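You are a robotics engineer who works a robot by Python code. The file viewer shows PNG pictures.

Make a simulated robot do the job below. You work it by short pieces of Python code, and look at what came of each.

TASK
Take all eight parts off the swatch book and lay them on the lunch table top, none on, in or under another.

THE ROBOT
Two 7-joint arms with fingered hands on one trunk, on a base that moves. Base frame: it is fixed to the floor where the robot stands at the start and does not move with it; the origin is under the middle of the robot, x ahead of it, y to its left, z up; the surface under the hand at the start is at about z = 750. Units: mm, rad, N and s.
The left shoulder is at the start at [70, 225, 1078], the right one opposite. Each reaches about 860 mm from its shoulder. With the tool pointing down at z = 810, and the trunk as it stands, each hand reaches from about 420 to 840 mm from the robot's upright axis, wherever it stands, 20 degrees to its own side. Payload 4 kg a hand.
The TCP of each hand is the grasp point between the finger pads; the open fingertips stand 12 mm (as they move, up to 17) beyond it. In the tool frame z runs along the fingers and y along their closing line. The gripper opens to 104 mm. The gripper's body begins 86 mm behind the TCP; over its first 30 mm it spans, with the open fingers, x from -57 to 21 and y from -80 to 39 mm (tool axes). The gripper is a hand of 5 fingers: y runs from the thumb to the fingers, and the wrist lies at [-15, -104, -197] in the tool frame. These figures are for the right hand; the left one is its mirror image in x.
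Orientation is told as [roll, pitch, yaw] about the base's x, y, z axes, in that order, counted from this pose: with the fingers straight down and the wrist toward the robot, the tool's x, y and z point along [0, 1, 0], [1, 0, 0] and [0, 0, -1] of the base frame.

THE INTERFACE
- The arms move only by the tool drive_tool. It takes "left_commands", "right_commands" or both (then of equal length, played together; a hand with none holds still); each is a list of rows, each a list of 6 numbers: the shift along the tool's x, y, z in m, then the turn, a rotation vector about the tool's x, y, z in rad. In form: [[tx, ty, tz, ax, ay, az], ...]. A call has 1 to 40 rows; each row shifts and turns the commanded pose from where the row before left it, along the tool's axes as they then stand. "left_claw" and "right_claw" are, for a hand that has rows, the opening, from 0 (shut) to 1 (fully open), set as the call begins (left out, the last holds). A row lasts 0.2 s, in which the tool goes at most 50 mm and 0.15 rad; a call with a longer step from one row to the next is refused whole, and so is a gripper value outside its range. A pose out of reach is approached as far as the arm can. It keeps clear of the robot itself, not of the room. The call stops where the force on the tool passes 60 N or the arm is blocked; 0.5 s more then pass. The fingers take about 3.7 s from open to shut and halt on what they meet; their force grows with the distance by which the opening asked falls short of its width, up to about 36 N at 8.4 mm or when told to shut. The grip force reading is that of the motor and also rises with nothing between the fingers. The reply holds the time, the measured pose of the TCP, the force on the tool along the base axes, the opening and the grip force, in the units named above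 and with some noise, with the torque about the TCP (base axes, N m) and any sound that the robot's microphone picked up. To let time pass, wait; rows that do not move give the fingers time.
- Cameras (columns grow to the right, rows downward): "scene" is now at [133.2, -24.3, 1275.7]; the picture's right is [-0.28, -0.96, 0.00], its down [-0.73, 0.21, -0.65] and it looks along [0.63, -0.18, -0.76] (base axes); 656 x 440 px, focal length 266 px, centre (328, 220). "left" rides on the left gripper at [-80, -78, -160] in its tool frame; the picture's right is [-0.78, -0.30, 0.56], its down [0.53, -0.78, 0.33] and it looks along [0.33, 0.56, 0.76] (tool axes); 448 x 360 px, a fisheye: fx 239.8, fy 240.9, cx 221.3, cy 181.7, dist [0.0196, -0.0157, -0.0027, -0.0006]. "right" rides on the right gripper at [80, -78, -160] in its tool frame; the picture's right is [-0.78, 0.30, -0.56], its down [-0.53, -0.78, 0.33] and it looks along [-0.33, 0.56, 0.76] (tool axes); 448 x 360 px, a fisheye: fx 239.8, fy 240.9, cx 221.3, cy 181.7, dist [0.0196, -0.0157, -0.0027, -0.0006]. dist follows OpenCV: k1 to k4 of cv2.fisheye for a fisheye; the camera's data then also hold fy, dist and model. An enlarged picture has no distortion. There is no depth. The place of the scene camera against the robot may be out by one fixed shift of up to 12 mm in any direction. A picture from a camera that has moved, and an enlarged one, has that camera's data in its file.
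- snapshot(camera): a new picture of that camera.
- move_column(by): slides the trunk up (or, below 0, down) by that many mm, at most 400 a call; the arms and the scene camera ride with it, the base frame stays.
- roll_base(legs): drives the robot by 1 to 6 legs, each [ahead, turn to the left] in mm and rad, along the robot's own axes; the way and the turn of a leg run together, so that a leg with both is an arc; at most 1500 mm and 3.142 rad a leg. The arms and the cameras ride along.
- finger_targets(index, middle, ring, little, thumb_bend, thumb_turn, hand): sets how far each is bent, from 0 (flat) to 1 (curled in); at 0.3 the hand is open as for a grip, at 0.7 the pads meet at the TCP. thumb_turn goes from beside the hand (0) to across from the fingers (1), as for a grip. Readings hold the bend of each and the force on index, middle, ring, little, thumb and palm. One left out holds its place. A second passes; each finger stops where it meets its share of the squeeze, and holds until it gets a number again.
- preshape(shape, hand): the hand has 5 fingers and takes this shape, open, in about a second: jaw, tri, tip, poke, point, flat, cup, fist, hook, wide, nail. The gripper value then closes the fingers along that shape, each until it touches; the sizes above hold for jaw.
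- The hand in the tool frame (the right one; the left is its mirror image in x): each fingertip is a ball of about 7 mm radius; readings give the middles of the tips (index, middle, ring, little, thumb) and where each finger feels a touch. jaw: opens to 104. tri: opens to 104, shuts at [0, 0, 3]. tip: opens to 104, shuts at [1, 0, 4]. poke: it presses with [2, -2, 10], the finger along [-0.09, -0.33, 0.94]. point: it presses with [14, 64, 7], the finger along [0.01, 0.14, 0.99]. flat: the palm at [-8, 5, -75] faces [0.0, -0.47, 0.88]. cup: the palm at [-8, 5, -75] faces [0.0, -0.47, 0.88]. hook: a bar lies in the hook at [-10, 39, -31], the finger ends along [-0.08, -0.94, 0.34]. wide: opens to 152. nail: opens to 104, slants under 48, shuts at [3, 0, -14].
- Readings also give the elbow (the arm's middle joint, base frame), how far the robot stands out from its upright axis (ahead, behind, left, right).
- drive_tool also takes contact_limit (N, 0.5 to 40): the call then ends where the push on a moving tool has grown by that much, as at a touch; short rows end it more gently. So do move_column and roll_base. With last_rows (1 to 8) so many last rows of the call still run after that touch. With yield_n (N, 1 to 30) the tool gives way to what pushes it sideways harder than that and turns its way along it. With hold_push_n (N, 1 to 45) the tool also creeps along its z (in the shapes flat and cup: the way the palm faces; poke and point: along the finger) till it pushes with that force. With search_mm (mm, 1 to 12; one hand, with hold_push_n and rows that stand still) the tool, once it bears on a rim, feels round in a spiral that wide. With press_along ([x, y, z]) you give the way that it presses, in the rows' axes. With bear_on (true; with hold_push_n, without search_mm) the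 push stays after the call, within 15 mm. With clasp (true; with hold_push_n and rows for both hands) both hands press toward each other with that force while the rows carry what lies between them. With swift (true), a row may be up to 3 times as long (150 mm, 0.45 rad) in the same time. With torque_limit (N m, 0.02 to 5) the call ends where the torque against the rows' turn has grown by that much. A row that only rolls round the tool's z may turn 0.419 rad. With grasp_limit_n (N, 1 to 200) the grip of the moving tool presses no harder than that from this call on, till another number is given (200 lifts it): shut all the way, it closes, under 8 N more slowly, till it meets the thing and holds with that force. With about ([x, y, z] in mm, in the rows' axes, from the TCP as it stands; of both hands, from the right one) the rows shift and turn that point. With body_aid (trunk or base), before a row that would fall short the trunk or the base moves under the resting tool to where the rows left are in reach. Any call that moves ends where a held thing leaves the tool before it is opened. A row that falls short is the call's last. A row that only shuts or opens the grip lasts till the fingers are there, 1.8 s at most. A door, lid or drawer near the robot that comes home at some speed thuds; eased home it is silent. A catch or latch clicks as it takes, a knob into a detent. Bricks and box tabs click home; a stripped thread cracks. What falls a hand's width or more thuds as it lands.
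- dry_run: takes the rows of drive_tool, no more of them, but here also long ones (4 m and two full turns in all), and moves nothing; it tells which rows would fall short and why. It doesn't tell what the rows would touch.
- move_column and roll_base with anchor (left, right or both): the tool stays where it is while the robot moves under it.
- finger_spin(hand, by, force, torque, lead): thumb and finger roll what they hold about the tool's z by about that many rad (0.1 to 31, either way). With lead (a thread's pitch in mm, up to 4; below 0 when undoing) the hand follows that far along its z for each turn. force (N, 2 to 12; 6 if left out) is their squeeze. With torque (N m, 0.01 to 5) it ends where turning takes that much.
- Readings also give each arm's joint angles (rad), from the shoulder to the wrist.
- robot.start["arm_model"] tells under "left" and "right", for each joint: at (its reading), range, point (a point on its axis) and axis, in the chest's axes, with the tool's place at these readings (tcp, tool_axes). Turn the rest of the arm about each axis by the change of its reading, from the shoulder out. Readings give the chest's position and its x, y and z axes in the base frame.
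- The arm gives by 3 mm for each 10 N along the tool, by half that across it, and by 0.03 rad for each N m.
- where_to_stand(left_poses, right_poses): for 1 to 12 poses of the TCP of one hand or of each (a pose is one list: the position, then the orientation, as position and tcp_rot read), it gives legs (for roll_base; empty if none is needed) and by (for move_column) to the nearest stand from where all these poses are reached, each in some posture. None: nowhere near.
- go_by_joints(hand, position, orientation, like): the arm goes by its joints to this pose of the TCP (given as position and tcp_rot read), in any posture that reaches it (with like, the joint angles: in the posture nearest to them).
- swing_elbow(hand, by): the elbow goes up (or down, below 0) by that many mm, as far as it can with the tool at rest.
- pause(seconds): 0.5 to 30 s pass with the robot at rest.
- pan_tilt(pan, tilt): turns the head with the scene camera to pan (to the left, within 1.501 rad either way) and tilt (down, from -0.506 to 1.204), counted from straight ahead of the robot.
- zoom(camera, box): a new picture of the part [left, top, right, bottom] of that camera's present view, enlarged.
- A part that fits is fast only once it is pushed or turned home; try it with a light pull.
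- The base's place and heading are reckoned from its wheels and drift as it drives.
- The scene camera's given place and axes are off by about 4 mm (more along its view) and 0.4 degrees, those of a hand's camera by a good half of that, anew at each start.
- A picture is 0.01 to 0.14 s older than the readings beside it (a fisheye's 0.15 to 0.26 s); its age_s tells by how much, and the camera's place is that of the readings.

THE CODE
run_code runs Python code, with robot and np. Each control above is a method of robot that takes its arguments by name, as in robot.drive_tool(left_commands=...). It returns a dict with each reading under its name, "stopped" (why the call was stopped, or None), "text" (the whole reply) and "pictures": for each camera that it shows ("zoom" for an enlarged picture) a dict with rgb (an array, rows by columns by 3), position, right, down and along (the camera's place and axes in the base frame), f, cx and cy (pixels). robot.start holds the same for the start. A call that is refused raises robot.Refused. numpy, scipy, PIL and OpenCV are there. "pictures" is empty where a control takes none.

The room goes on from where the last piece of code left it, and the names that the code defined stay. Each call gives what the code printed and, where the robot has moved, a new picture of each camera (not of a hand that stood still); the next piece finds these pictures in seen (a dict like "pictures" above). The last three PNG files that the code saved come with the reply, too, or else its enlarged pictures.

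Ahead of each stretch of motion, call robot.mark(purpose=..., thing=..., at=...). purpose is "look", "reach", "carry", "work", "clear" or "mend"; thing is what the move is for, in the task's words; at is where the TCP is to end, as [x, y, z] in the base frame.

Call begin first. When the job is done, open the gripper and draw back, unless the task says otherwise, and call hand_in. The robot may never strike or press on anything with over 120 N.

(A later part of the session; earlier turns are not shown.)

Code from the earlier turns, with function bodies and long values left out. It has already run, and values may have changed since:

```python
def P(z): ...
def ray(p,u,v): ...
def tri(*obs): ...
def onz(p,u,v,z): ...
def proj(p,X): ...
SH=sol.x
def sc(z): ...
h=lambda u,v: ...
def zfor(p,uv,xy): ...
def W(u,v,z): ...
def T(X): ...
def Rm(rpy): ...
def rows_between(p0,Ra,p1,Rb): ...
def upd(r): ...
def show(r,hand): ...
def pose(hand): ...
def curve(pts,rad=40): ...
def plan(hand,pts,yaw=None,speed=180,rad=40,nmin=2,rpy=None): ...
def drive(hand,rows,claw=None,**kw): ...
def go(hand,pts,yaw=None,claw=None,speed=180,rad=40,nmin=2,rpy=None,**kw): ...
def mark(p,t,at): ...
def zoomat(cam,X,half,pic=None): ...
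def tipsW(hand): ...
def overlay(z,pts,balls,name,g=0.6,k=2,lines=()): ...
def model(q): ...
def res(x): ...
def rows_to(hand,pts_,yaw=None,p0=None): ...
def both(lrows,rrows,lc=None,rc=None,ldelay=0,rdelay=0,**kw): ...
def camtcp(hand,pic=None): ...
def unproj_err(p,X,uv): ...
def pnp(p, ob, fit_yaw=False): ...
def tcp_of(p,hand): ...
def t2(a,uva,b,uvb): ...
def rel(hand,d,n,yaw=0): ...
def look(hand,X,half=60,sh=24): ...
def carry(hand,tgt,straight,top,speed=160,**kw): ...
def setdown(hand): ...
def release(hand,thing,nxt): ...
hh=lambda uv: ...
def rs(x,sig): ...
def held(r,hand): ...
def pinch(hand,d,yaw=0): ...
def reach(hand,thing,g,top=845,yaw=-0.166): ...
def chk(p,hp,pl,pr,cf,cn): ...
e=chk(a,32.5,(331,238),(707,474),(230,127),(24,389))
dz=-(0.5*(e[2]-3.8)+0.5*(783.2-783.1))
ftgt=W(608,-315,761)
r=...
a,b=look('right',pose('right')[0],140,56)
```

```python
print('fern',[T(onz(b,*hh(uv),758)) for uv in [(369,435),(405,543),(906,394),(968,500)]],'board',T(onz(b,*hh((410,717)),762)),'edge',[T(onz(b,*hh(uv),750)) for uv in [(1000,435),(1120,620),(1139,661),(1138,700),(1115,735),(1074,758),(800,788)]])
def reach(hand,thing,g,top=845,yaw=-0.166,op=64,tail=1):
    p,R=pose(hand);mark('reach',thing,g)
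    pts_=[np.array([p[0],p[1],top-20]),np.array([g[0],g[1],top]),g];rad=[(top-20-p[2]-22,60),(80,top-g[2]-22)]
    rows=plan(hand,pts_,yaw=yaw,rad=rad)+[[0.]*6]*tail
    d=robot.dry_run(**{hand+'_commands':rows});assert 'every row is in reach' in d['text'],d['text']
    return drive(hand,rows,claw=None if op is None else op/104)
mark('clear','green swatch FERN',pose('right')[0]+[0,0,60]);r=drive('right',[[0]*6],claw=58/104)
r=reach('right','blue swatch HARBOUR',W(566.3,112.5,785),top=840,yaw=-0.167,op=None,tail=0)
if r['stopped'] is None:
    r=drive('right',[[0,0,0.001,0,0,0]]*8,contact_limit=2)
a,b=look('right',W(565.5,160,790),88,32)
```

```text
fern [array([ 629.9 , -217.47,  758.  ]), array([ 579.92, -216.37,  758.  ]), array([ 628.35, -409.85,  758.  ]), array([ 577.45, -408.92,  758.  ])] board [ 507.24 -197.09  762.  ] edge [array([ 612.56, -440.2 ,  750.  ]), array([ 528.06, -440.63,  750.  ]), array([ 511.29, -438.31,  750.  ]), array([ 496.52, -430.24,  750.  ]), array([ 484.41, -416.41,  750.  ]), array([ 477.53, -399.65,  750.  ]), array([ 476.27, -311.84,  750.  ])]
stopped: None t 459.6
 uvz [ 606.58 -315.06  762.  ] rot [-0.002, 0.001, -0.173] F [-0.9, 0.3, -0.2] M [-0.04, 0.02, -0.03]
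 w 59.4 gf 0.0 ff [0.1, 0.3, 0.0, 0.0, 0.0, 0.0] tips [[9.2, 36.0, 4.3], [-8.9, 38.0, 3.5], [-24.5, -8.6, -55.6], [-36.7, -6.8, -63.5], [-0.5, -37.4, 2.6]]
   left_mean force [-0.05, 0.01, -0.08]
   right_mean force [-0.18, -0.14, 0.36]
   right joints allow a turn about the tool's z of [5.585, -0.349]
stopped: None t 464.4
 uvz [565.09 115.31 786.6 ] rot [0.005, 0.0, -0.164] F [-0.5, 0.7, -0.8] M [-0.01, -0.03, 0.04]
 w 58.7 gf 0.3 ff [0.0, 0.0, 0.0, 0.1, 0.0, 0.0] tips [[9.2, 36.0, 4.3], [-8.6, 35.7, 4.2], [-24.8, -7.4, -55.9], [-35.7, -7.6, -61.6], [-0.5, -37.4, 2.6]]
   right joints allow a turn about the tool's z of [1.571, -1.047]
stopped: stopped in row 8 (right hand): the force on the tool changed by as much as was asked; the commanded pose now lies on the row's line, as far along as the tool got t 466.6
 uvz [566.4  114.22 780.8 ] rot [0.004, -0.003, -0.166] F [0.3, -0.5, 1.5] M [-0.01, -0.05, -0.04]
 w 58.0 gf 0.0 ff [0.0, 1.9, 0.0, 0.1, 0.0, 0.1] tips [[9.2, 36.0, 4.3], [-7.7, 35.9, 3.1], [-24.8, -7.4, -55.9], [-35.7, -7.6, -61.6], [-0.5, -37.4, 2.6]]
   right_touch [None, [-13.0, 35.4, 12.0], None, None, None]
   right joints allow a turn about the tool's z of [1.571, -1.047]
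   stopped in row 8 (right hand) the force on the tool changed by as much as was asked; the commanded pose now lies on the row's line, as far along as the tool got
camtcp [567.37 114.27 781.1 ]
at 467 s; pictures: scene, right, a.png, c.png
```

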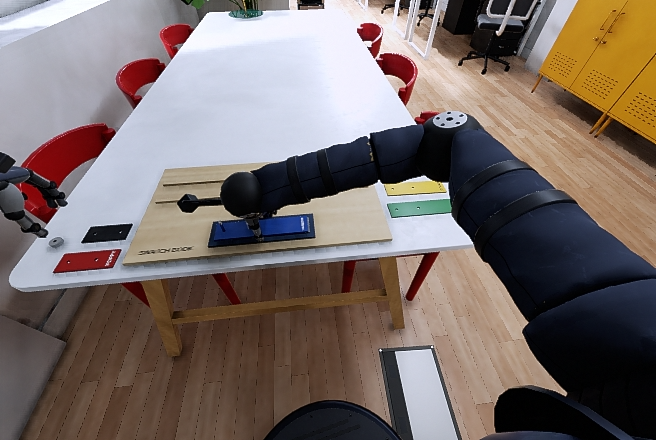

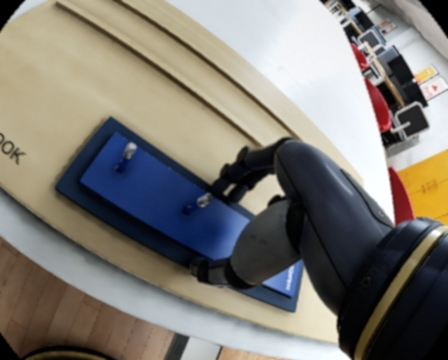

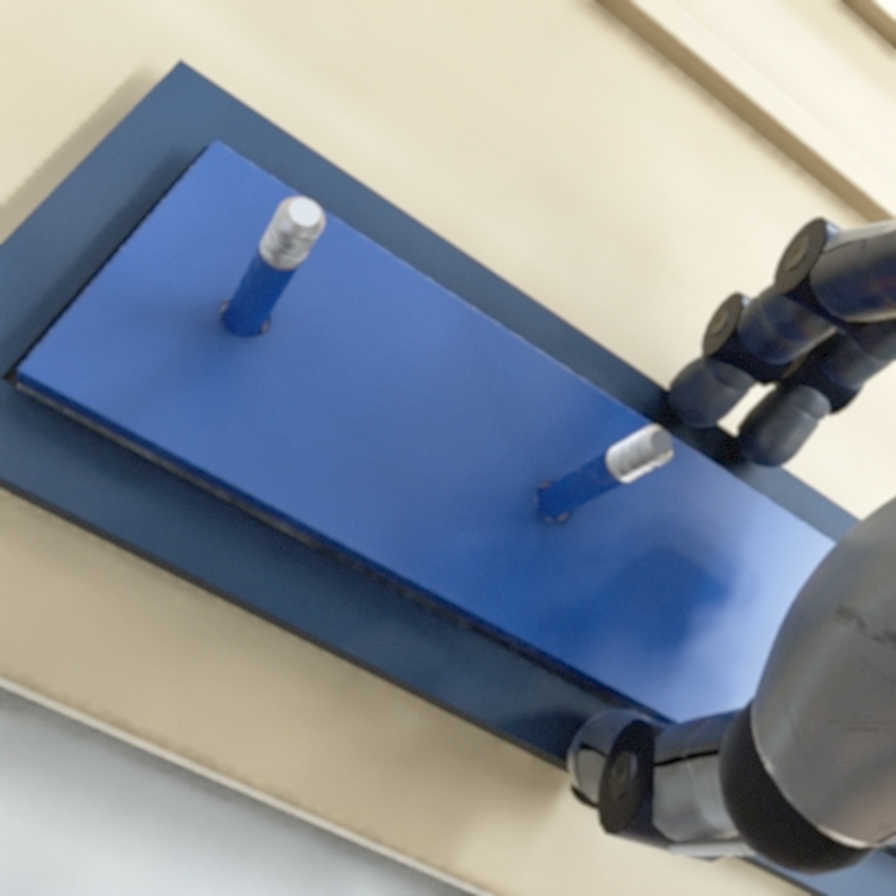

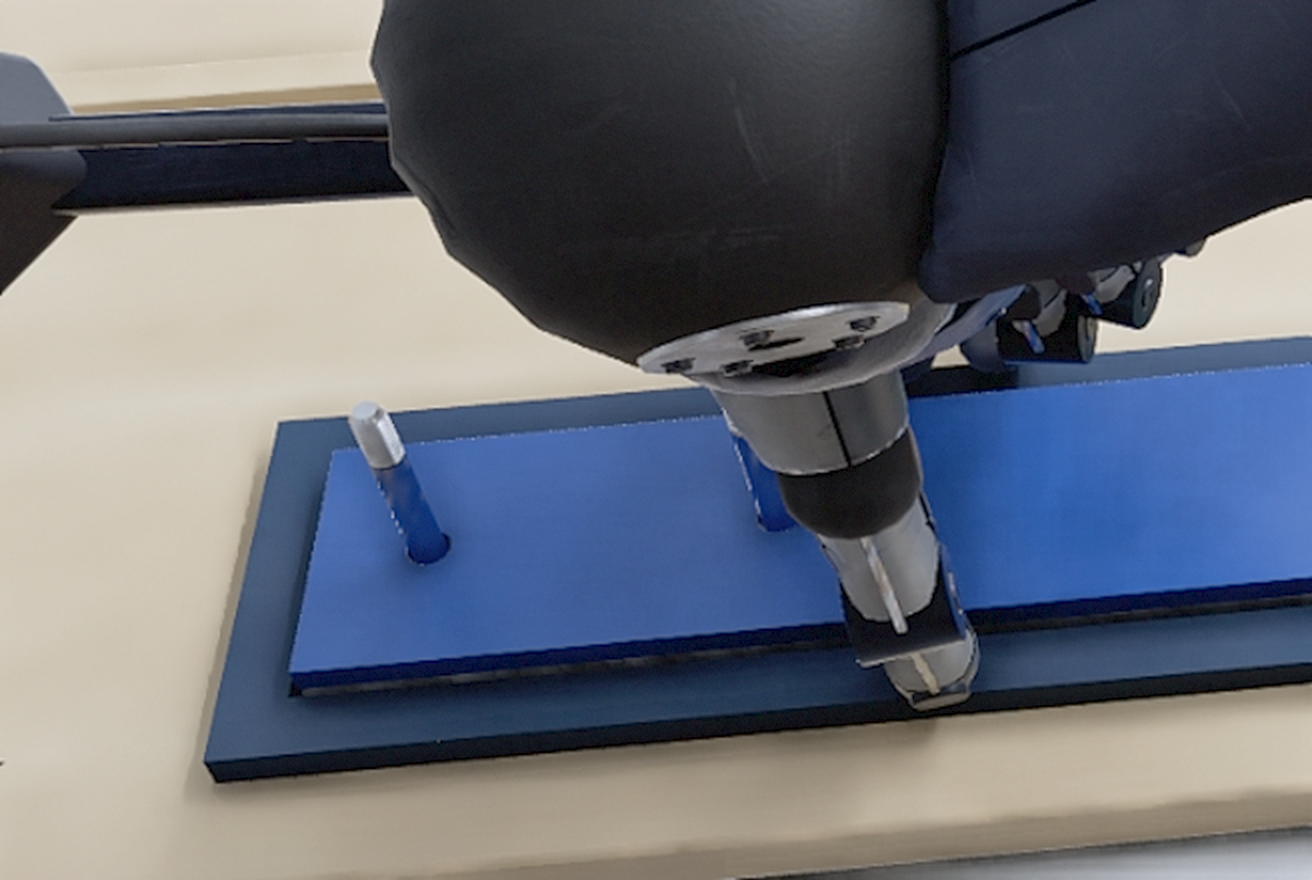

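```python
e=chk(a,37.5,(304,215),(661,441),(217,141),(17,370))
r=drive('right',[[0]*6]*4,claw=0,grasp_limit_n=5);print(camtcp('right'))
htgt=W(530,-313,761)
ff=r['right_finger forces']
if held(r,'right') and min(ff[0],ff[1])>1:
    mark('carry','blue swatch HARBOUR to the lunch table top',htgt)
    r=drive('right',rel('right',(0,0,14),6),contact_limit=8)
a,b=look('right',W(565.5,125,790),110,40)
```

```text
rel [  1.02 -57.14   5.78] yaw -1.1520139983109134 [ 0.14 -1.41 -0.25  0.87 -0.74  0.34  0.71  0.4   0.27]
stopped: None t 468.5
 uvz [565.39 113.63 780.7 ] rot [0.001, 0.001, -0.167] F [0.4, 0.5, 2.9] M [0.02, 0.0, -0.05]
 w 44.9 gf 4.5 ff [3.1, 2.4, 0.0, 0.0, 5.0, 0.0] tips [[9.3, 29.3, 4.2], [-7.9, 28.8, 4.2], [-24.5, -7.6, -62.8], [-35.6, -7.1, -68.2], [0.4, -32.0, 2.7]]
   left_mean force [0.12, 0.08, -0.19]
   right_mean force [0.48, -0.21, 1.98]
   right_touch [[8.6, 23.8, 5.9], [-8.5, 24.2, 6.4], None, None, [0.1, -25.8, 5.0]]
   right joints allow a turn about the tool's z of [1.571, -1.047]
[565.5  112.87 780.24]
stopped: stopped in row 5 (right hand): the held thing left the tool; the commanded pose is now the measured one t 469.8
 uvz [565.46 113.24 791.5 ] rot [0.001, 0.001, -0.167] F [0.5, -0.2, 0.4] M [-0.05, -0.04, 0.01]
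 w 31.7 gf 0.0 ff [0.0, 0.0, 0.0, 0.0, 0.1, 0.1] tips [[9.2, 23.6, 4.0], [-9.0, 22.8, 4.5], [-24.8, -6.7, -58.0], [-37.0, -7.8, -64.6], [-0.1, -22.8, 2.6]]
   right joints allow a turn about the tool's z of [1.745, -1.047]
   stopped in row 5 (right hand) the held thing left the tool; the commanded pose is now the measured one
camtcp [567.65 113.62 792.42]
at 471 s; pictures: scene, right, a.png, c.png
```

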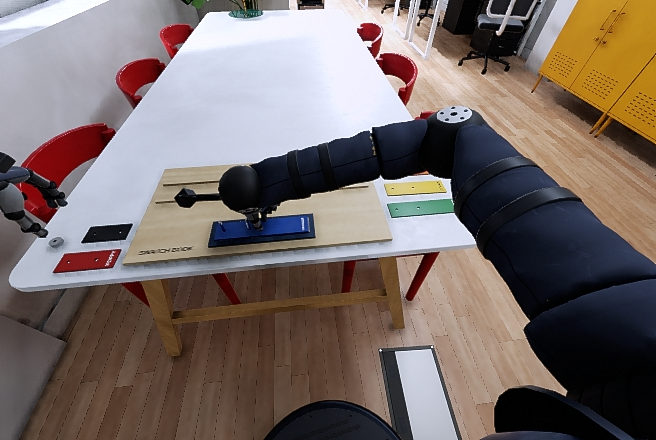

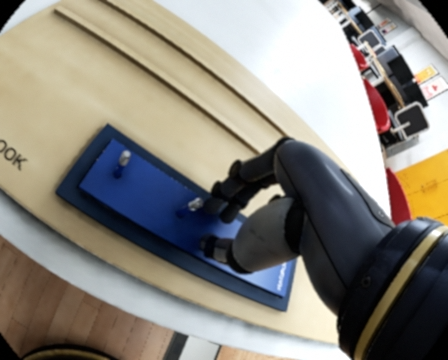

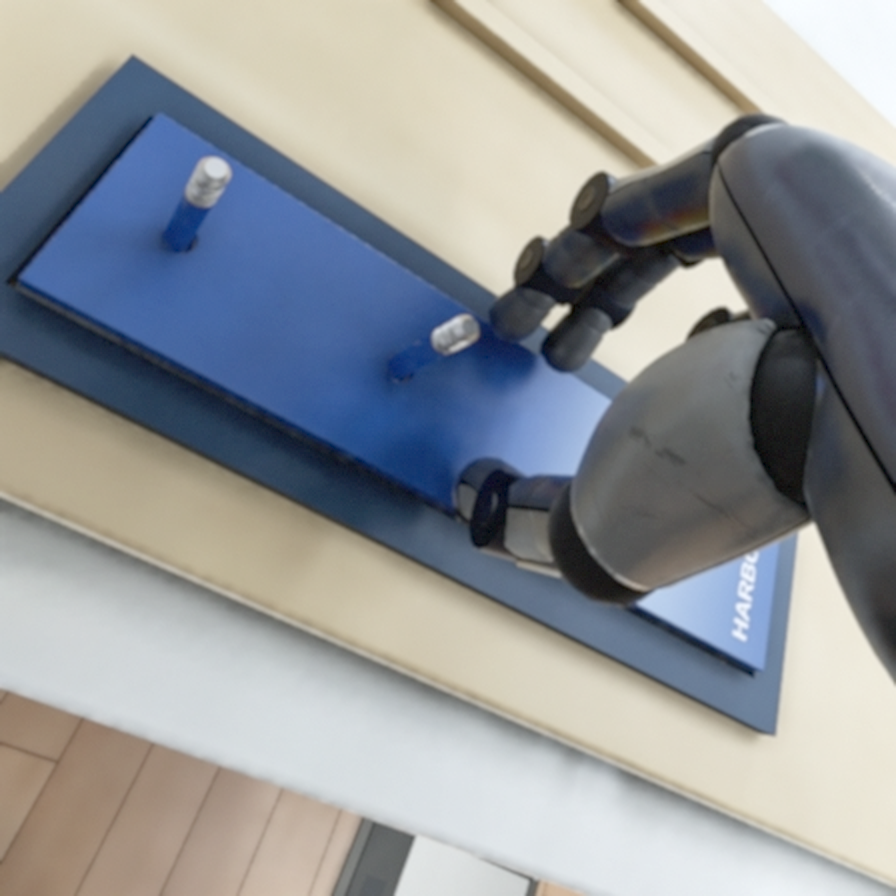

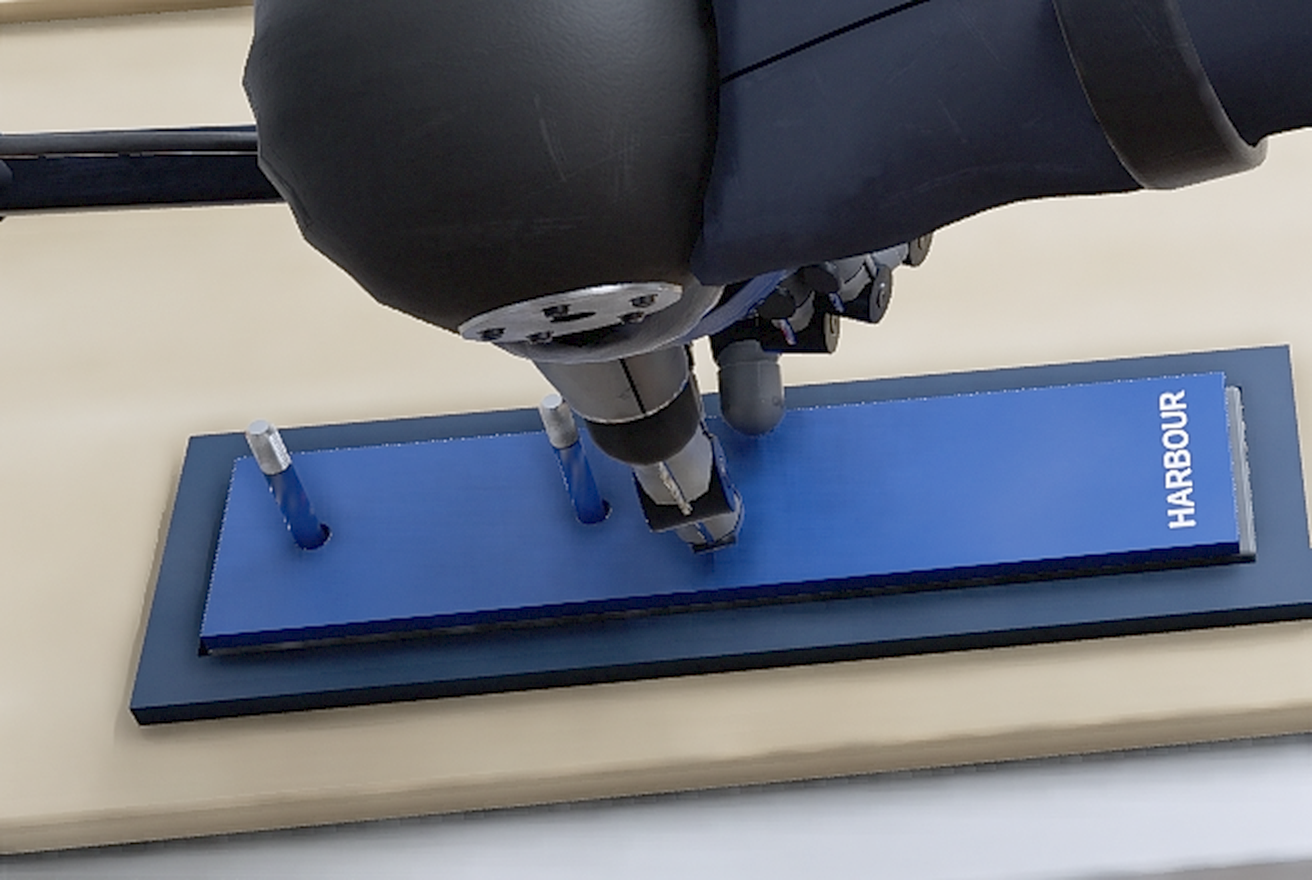

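```python
print(r['text'][-500:])
tl=tipsW('left');tr=tipsW('right')
k1=zoomat('scene',(tl[0]+tl[4])/2-SH+[0,0,10],30);k2=zoomat('left',tr[4]*0.5+tr[0]*0.5,22);k3=zoomat('right',tr[0],22)
overlay(k1,[],[],'a.png',g=0.5);overlay(k2,[],[],'b.png',g=0.5);overlay(k3,[],[],'c.png',g=0.5)
```

```text
.257, 1.361, -1.435]
right_elbow: [397.6, -276.5, 1065.2]
right joints allow a turn about the tool's z of: [1.745, -1.047]
trunk travel left (down, up): [-571.0, 369.0]
robot x, y, heading: [-0.9, -3.8, -0.004]
stands out: [672.0, 270.0, 591.0, 341.0]
chest position: [0.2, 1.3, 1075.9]
chest axes: [[1.0, 0.0, -0.0001], [0.0, 1.0, -0.0002], [0.0001, 0.0002, 1.0]]
head pan, tilt: [-0.286, 0.859]
stopped in row 5 (right hand): the held thing left the tool; the commanded pose is now the measured one
at 471 s; pictures: a.png, b.png, c.png
```

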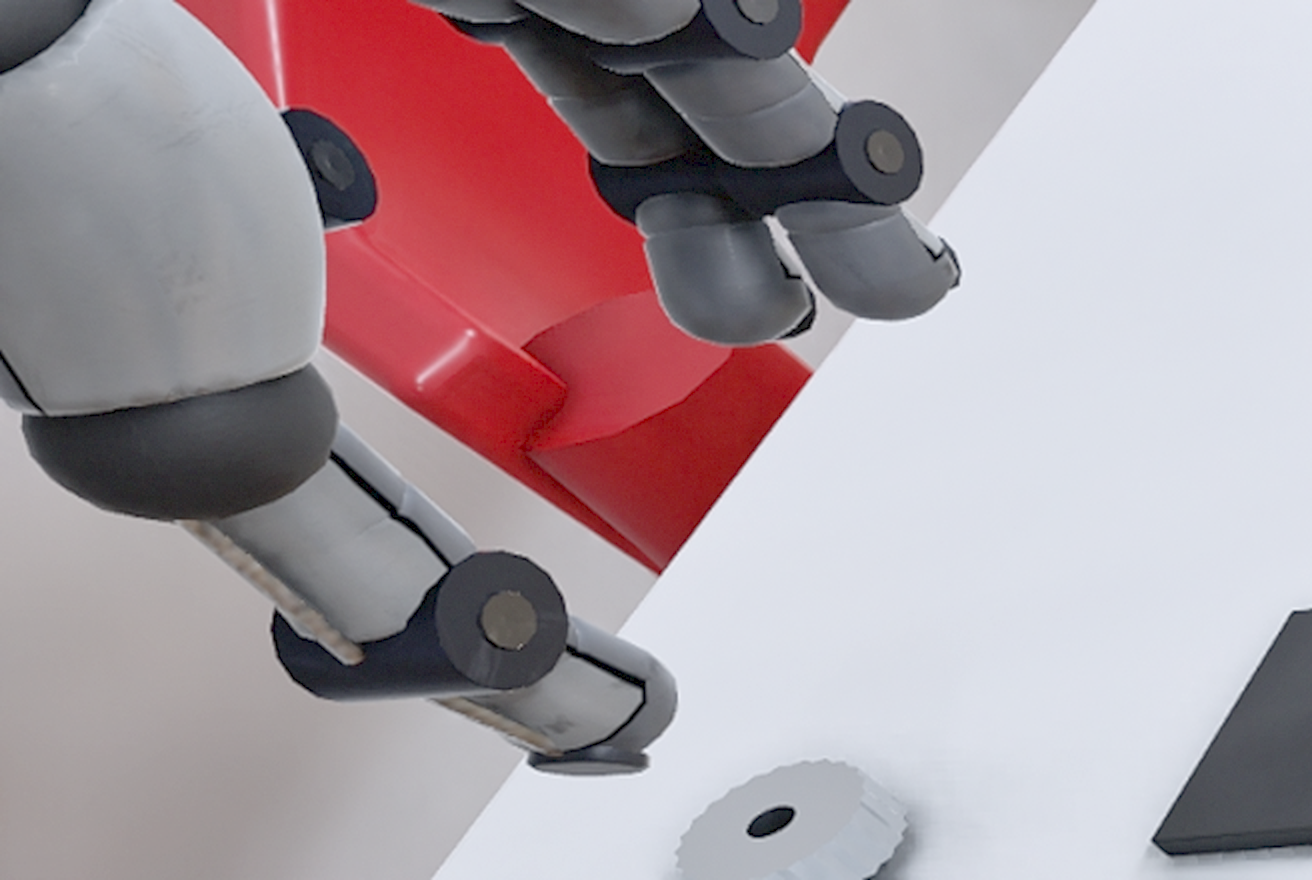

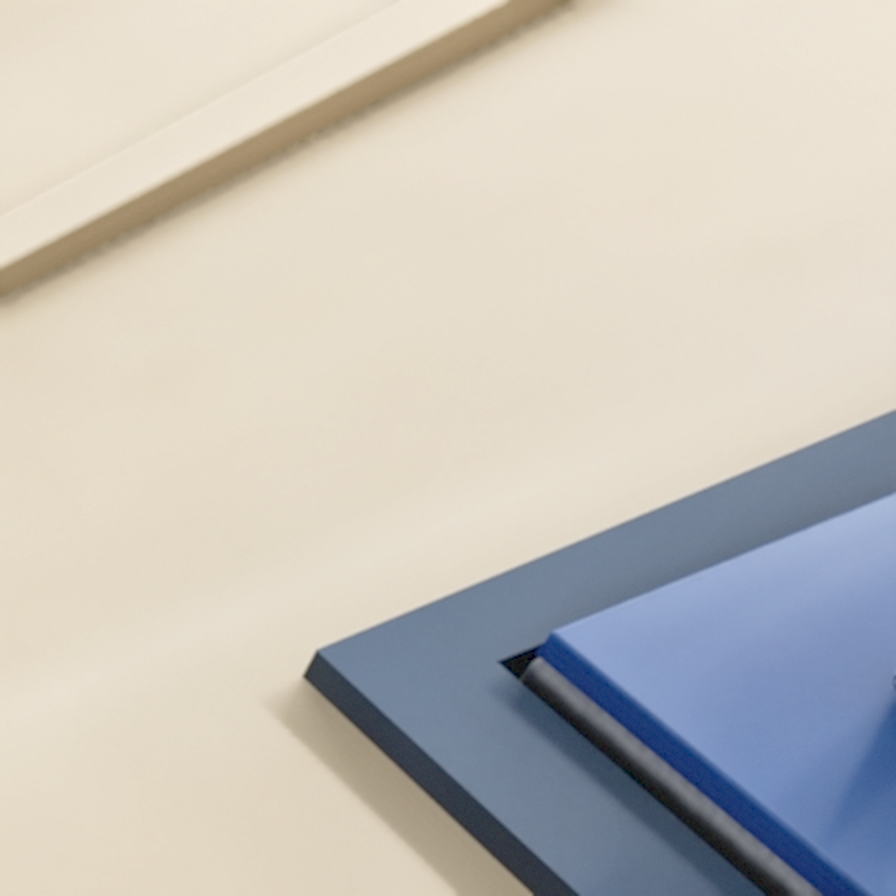

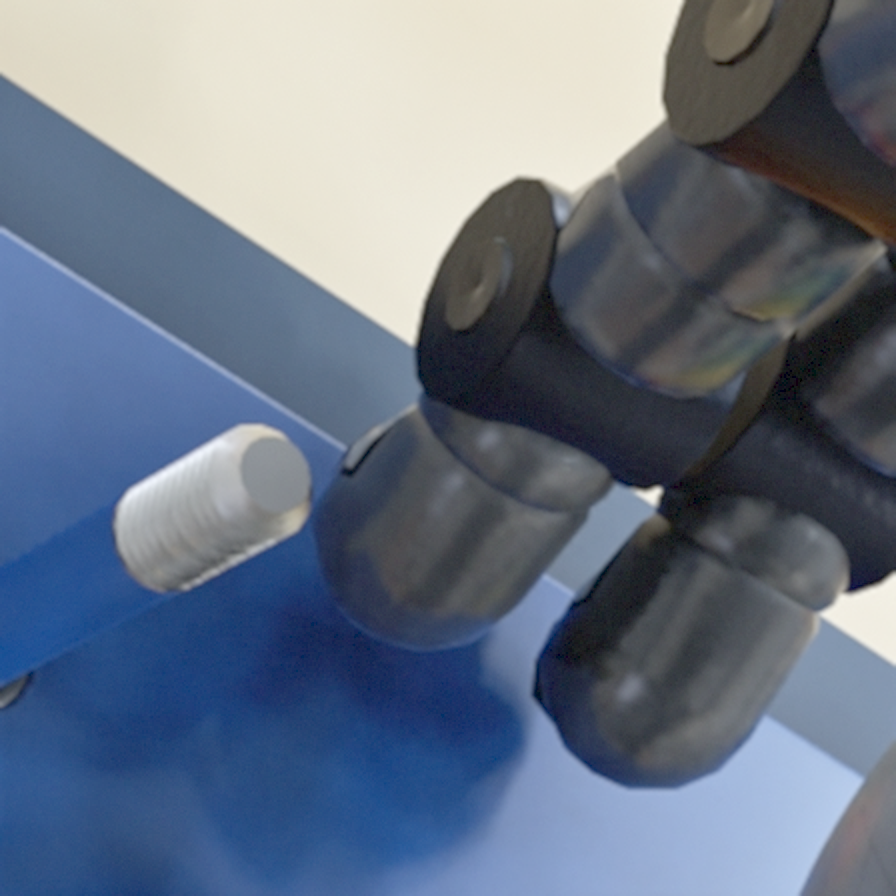

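```python
mark('mend','blue swatch HARBOUR',W(566.3,111.5,770))
r=drive('right',rel('right',(0,-1.5,3),1))
r=upd(robot.preshape(shape='nail',hand='right'));show(r,'right')
r=drive('right',[[0]*6]*2,claw=54/104)
a,b=look('right',W(565.5,112,790),60,22)
```

```text
stopped: None t 471.2
 uvz [566.38 110.86 795.2 ] rot [0.001, 0.001, -0.167] F [-0.5, -0.4, 0.4] M [-0.01, 0.05, -0.01]
 w 0.2 gf 2.5 ff [0.0, 0.1, 0.0, 0.0, 0.1, 0.1] tips [[9.0, 2.7, 4.6], [-9.1, 2.8, 4.3], [-24.3, -6.7, -57.0], [-36.8, -7.6, -62.7], [-0.2, -6.4, 2.7]]
   right joints allow a turn about the tool's z of [1.745, -1.047]
stopped: None t 472.2
 uvz [566.34 111.06 795.2 ] rot [0.001, 0.001, -0.167] F [0.0, -0.1, 0.2] M [0.03, -0.02, 0.03]
 w 95.1 gf 0.0 ff [0.1, 0.0, 0.0, 0.0, 0.0, 0.0] tips [[1.7, 54.8, 4.5], [-9.3, -5.4, -45.3], [-25.5, -7.2, -56.5], [-37.1, -7.8, -62.5], [-0.8, -55.8, 2.9]]
stopped: None t 474.0
 uvz [566.36 110.96 795.1 ] rot [0.001, 0.001, -0.167] F [-0.4, 1.3, -0.7] M [0.05, 0.01, 0.0]
 w 54.0 gf 0.1 ff [0.0, 0.1, 0.0, 0.0, 0.0, 0.0] tips [[0.1, 34.9, -9.2], [-9.6, -3.1, -46.0], [-25.1, -6.3, -54.5], [-35.9, -7.9, -60.4], [0.8, -33.5, -10.9]]
   left_mean force [-0.08, -0.03, -0.04]
   right_mean force [-0.16, 0.02, -0.07]
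   right joints allow a turn about the tool's z of [1.745, -1.047]
camtcp [566.83 111.44 795.38]
at 474 s; pictures: scene, right, a.png, c.png
```

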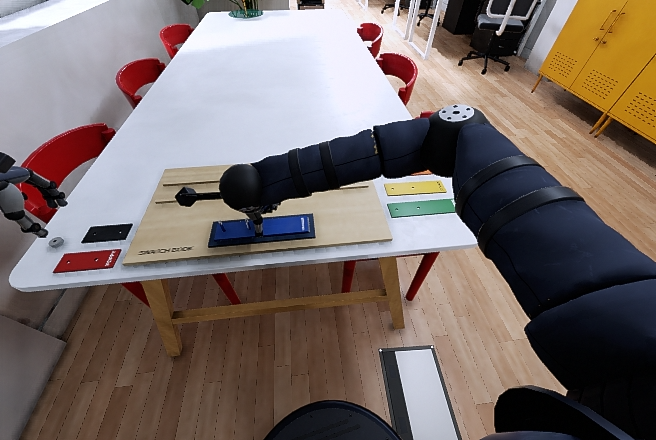

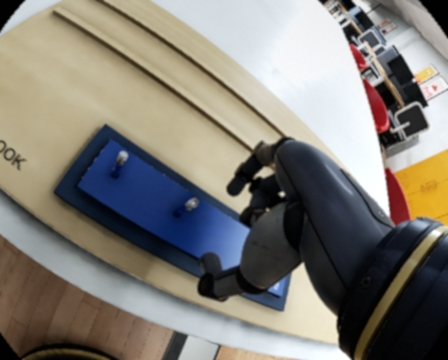

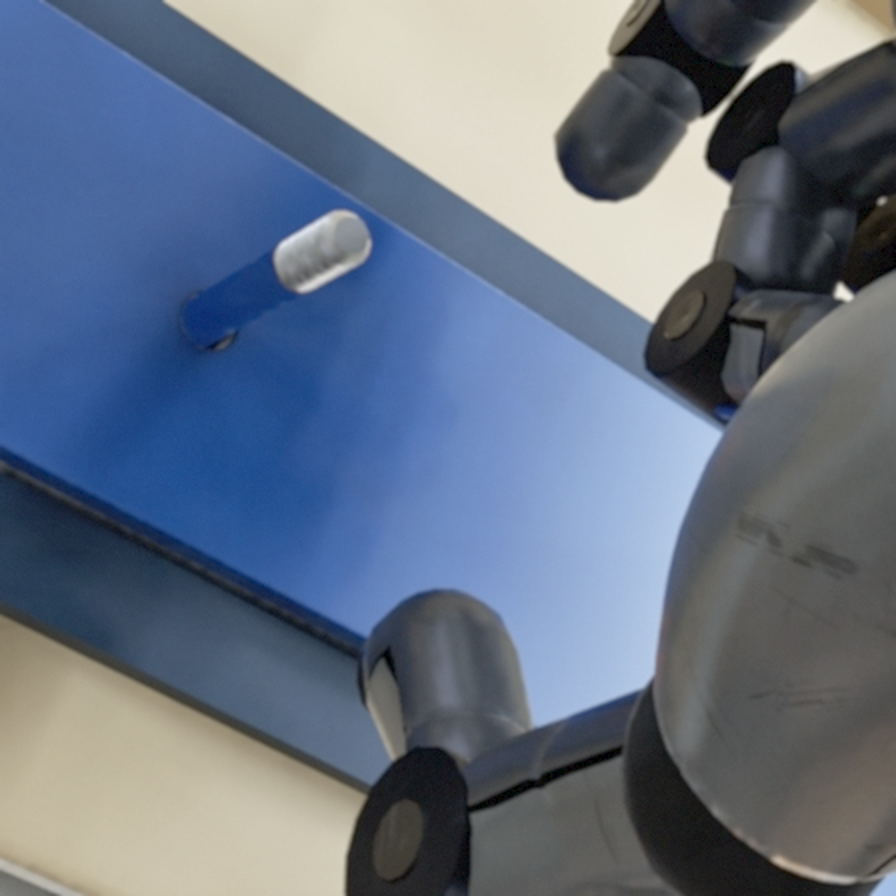

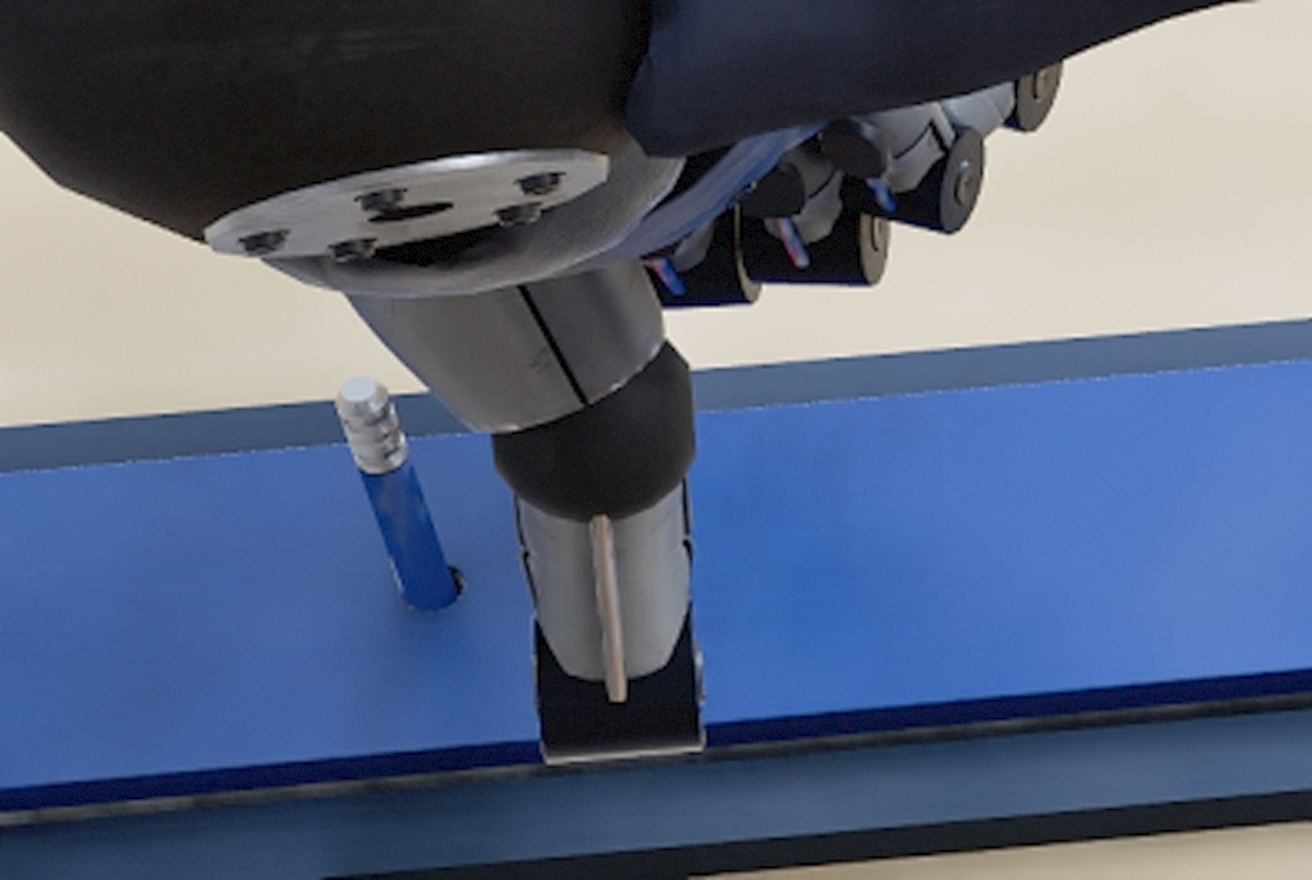

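```python
rows=[[0,-0.0004,0.003,0,0,0],[0,-0.0005,0.005,0,0,0],[0,-0.0004,0.005,0,0,0],[0,0,0.005,0,0,0],[0,0,0.004,0,0,0],[0,0,0.003,0,0,0],[0,0,0.002,0,0,0]]+[[0,0,0.001,0,0,0]]*9
r=drive('right',rows,claw=51/104,contact_limit=2.5)
a,b=look('right',W(565.5,112,780),60,22)
```

```text
stopped: stopped in row 13 (right hand): the force on the tool changed by as much as was asked; the commanded pose now lies on the row's line, as far along as the tool got t 477.1
 uvz [563.63 113.83 763.7 ] rot [0.001, 0.001, -0.165] F [-1.2, 0.5, 0.1] M [0.04, 0.02, 0.01]
 w 50.6 gf 0.1 ff [0.3, 0.0, 0.1, 0.1, 0.7, 0.0] tips [[0.0, 32.7, -11.9], [-9.6, -3.1, -46.0], [-25.1, -6.3, -54.5], [-36.7, -9.0, -61.7], [-0.6, -33.9, -11.7]]
   right_touch [None, None, None, None, [-3.0, -29.5, -3.8]]
   right joints allow a turn about the tool's z of [1.571, -1.047]
   stopped in row 13 (right hand) the force on the tool changed by as much as was asked; the commanded pose now lies on the row's line, as far along as the tool got
camtcp [566.25 113.83 764.5 ]
at 477 s; pictures: scene, right, a.png, c.png
```

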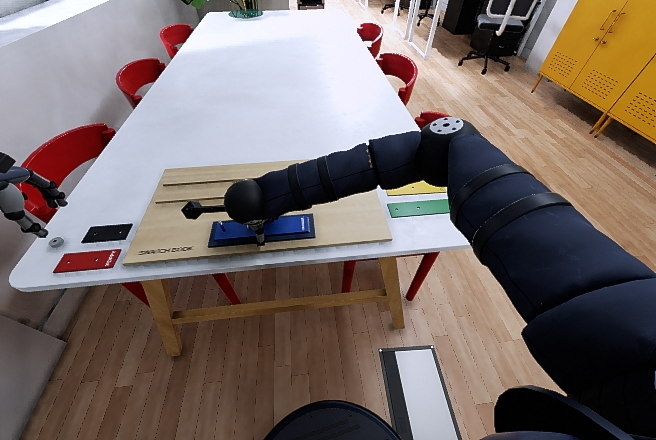

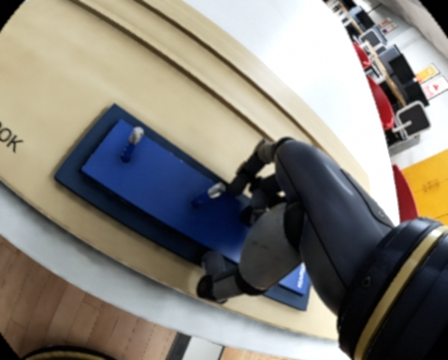

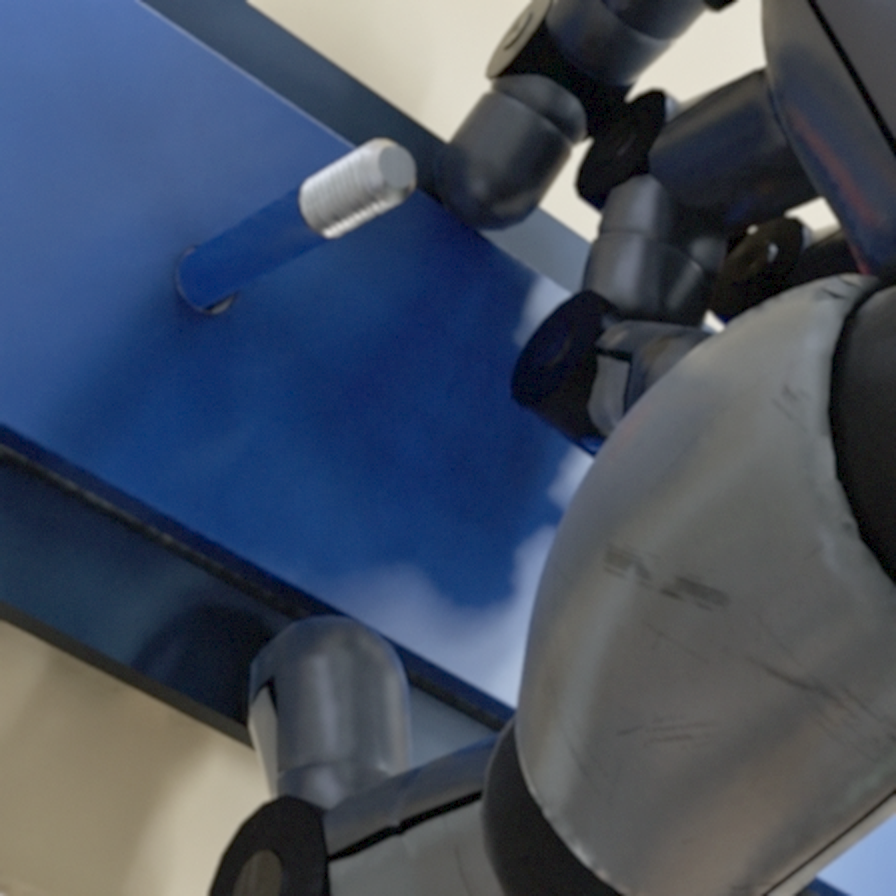

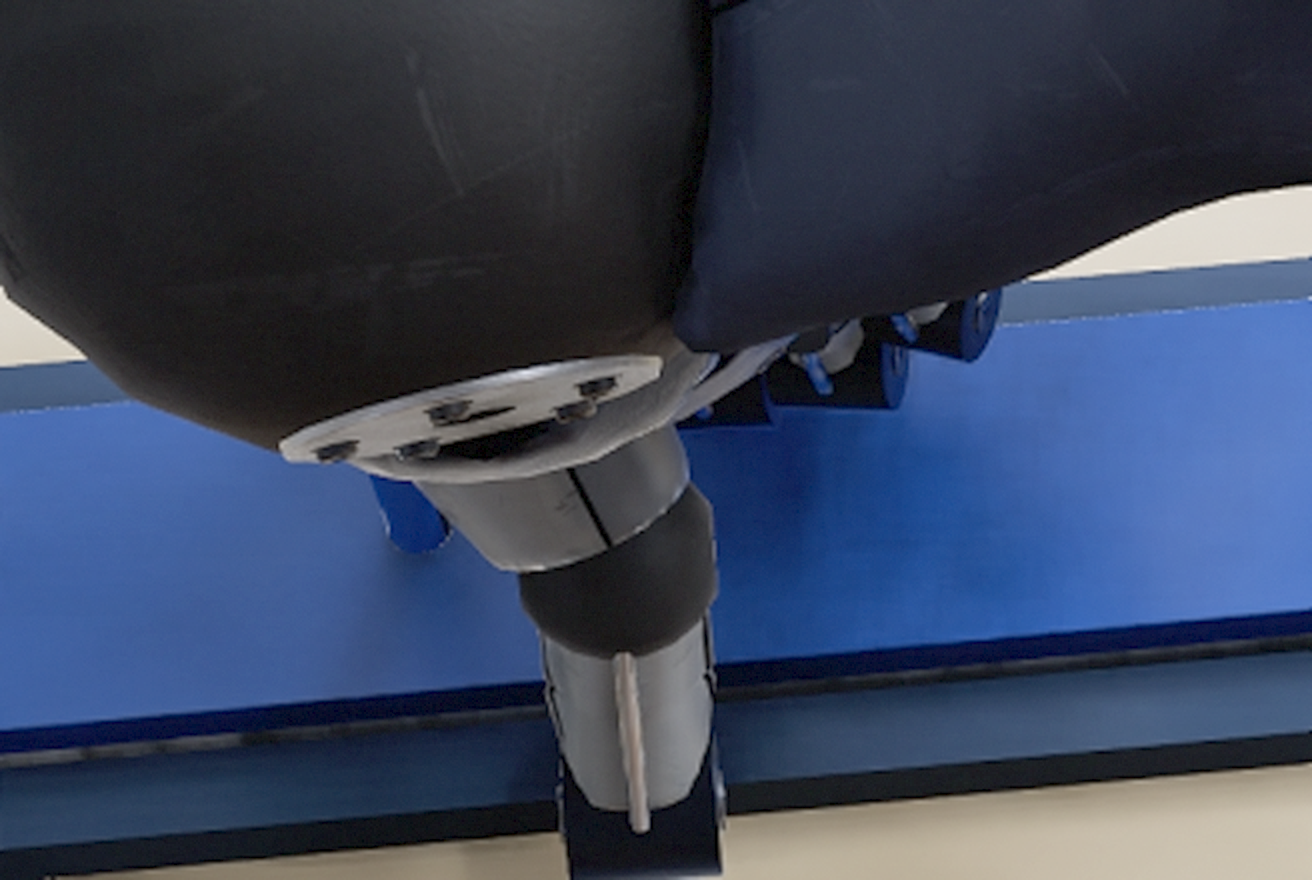

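```python
r=drive('right',[[-0.0004,0.0003,0.0012,0,0,0],[-0.0004,0.0002,0.0011,0,0,0],[0]*6,[0]*6],claw=47/104);print(camtcp('right'))
```

```text
stopped: None t 478.4
 uvz [563.27 111.23 762.8 ] rot [0.001, 0.001, -0.165] F [0.3, 1.3, 2.9] M [0.0, 0.04, 0.01]
 w 49.5 gf 5.3 ff [2.6, 0.0, 0.1, 0.0, 4.4, 0.0] tips [[1.1, 30.3, -13.9], [-8.8, -2.8, -54.8], [-24.0, -6.8, -62.9], [-36.1, -7.6, -68.5], [0.7, -31.3, -13.5]]
   left_mean force [0.01, 0.09, 0.06]
   right_mean force [-0.31, 0.83, 2.43]
   right_touch [[0.6, 25.7, -11.7], None, None, None, [0.3, -25.2, -8.6]]
   right joints allow a turn about the tool's z of [1.571, -1.047]
[566.64 111.48 762.84]
at 478 s; pictures: scene
```

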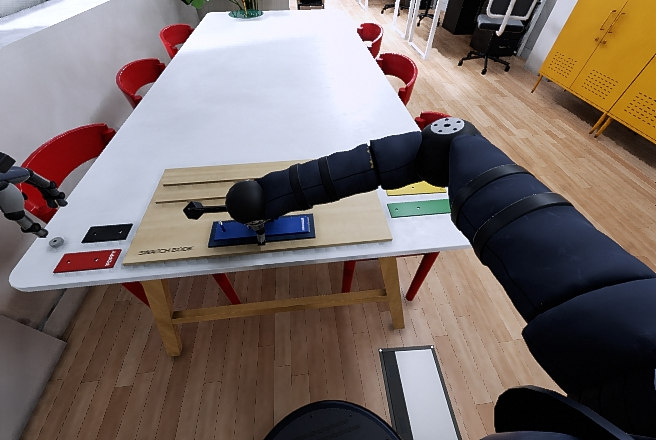

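```python
r=drive('right',[[0.0003,-0.0002,0.0011,0.022,0,0],[0]*6,[0]*6]);print(camtcp('right'))
r=drive('right',[[0]*6]*3,claw=0,grasp_limit_n=4.5);print(camtcp('right'))
a,b=look('right',W(565.5,112,780),60,22)
```

```text
stopped: None t 479.5
 uvz [561.87 111.09 762.1 ] rot [0.005, 0.016, -0.165] F [-1.0, -0.6, 4.1] M [0.02, -0.14, -0.01]
 w 45.8 gf 0.7 ff [5.6, 0.0, 0.0, 0.0, 2.1, 0.0] tips [[0.8, 30.2, -13.6], [-7.6, -3.0, -52.0], [-25.1, -7.2, -58.5], [-35.9, -7.2, -64.5], [1.3, -30.8, -14.3]]
   left_mean force [-0.34, 0.26, -0.18]
   right_mean force [-0.73, -0.52, 2.93]
   right_touch [[3.1, 25.8, -8.3], None, None, None, [0.5, -24.9, -11.7]]
   right joints allow a turn about the tool's z of [1.571, -1.047]
[565.11 111.64 762.77]
stopped: None t 480.3
 uvz [561.92 111.4  762.1 ] rot [0.005, 0.016, -0.165] F [-1.2, -0.4, 4.3] M [0.03, -0.1, -0.03]
 w 44.3 gf 4.4 ff [6.8, 0.0, 0.0, 0.0, 5.1, 0.0] tips [[0.8, 30.2, -13.6], [-7.9, -3.0, -54.7], [-24.7, -6.2, -62.5], [-35.7, -7.1, -67.3], [1.3, -30.4, -15.4]]
   left_mean force [0.23, 0.08, -0.11]
   right_mean force [-0.74, 0.37, 3.39]
   right_touch [[1.3, 26.0, -11.6], None, None, None, [-0.2, -24.8, -12.4]]
   right joints allow a turn about the tool's z of [1.571, -1.047]
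[565.16 111.96 762.77]
camtcp [565.13 112.01 762.72]
at 480 s; pictures: scene, right, a.png, c.png
```

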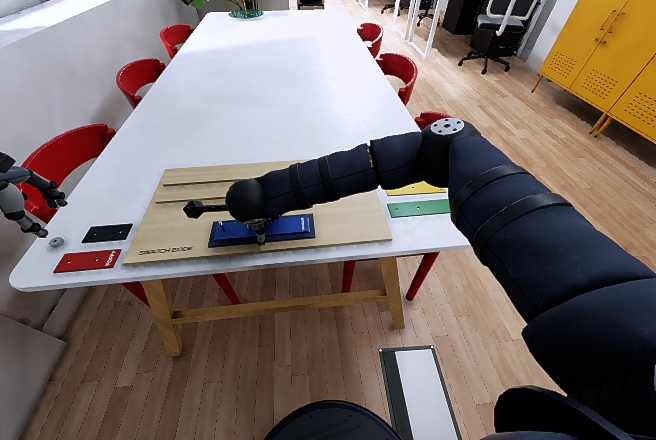

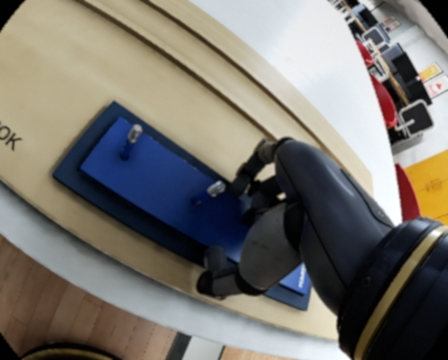

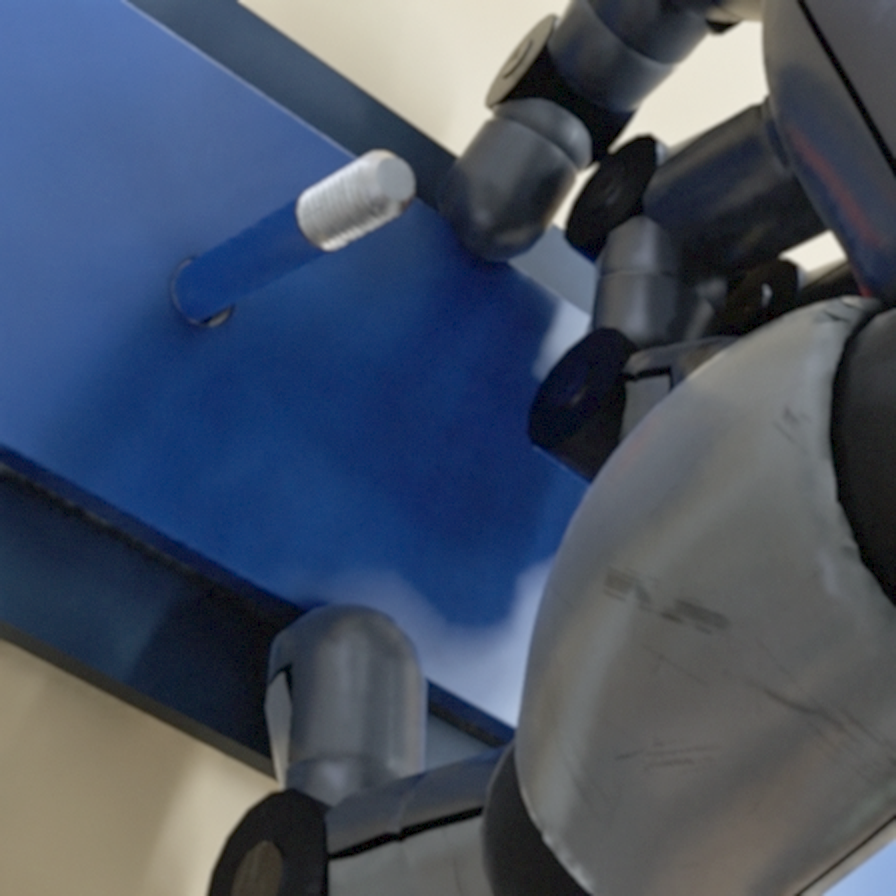

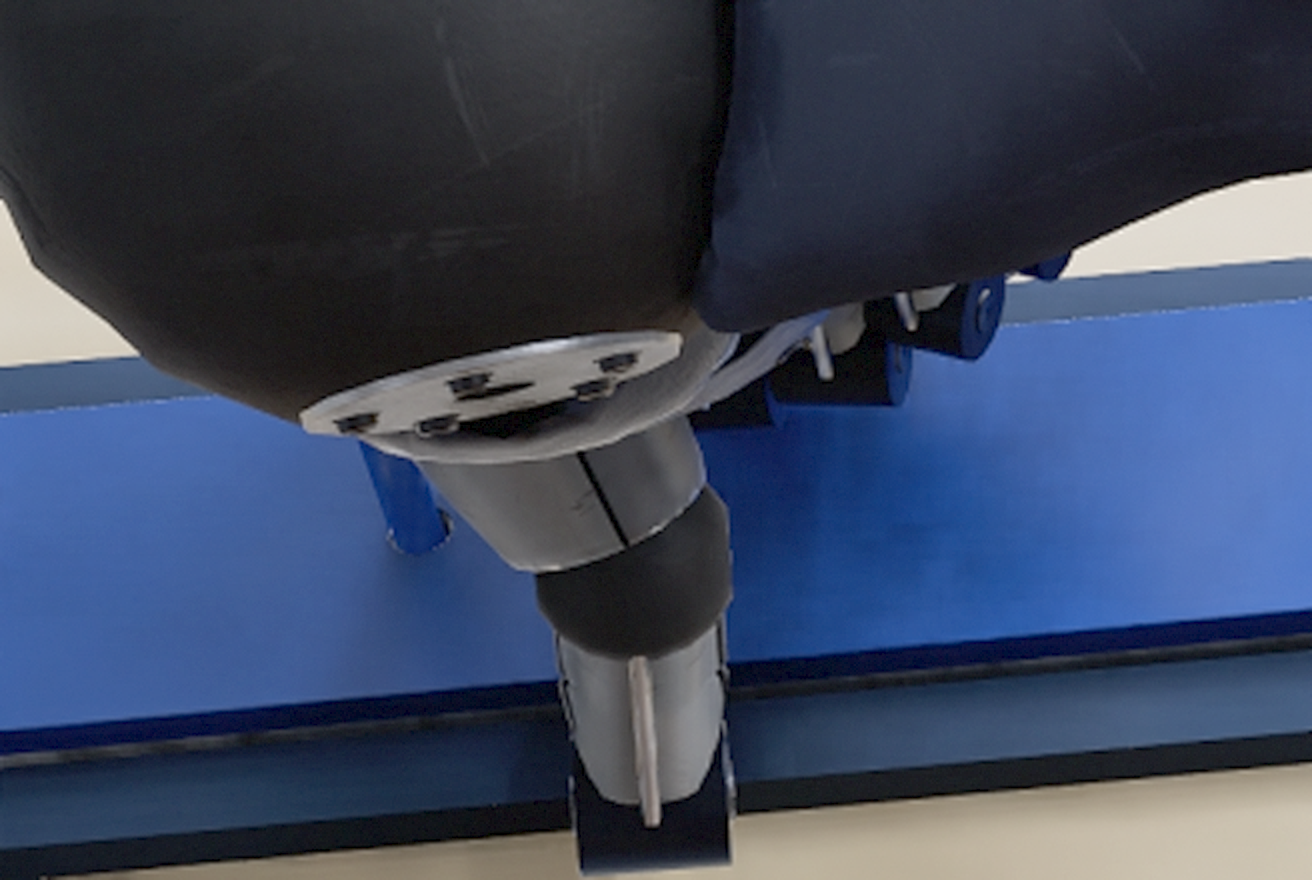

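```python
r=drive('right',[[0,-0.0002,0.002,-0.016,0,0],[0]*6,[0]*6]);print(camtcp('right'))
a,b=look('right',W(565.5,112,780),60,22)
```

```text
stopped: None t 481.0
 uvz [562.   111.52 761.7 ] rot [0.007, 0.005, -0.164] F [-0.5, -0.4, 6.1] M [0.01, -0.06, -0.01]
 w 44.6 gf 4.0 ff [8.3, 0.0, 0.0, 0.1, 6.5, 0.0] tips [[0.8, 30.2, -13.6], [-7.9, -3.0, -54.7], [-25.1, -5.7, -62.7], [-35.9, -6.0, -68.0], [1.3, -30.4, -15.4]]
   left_mean force [-0.02, 0.05, 0.34]
   right_mean force [-0.93, -0.38, 5.56]
   right_touch [[1.4, 26.0, -11.1], None, None, None, [0.5, -24.6, -12.5]]
   right joints allow a turn about the tool's z of [1.571, -1.047]
[566.47 111.97 762.46]
camtcp [566.74 111.83 762.66]
at 481 s; pictures: scene, a.png, c.png
```

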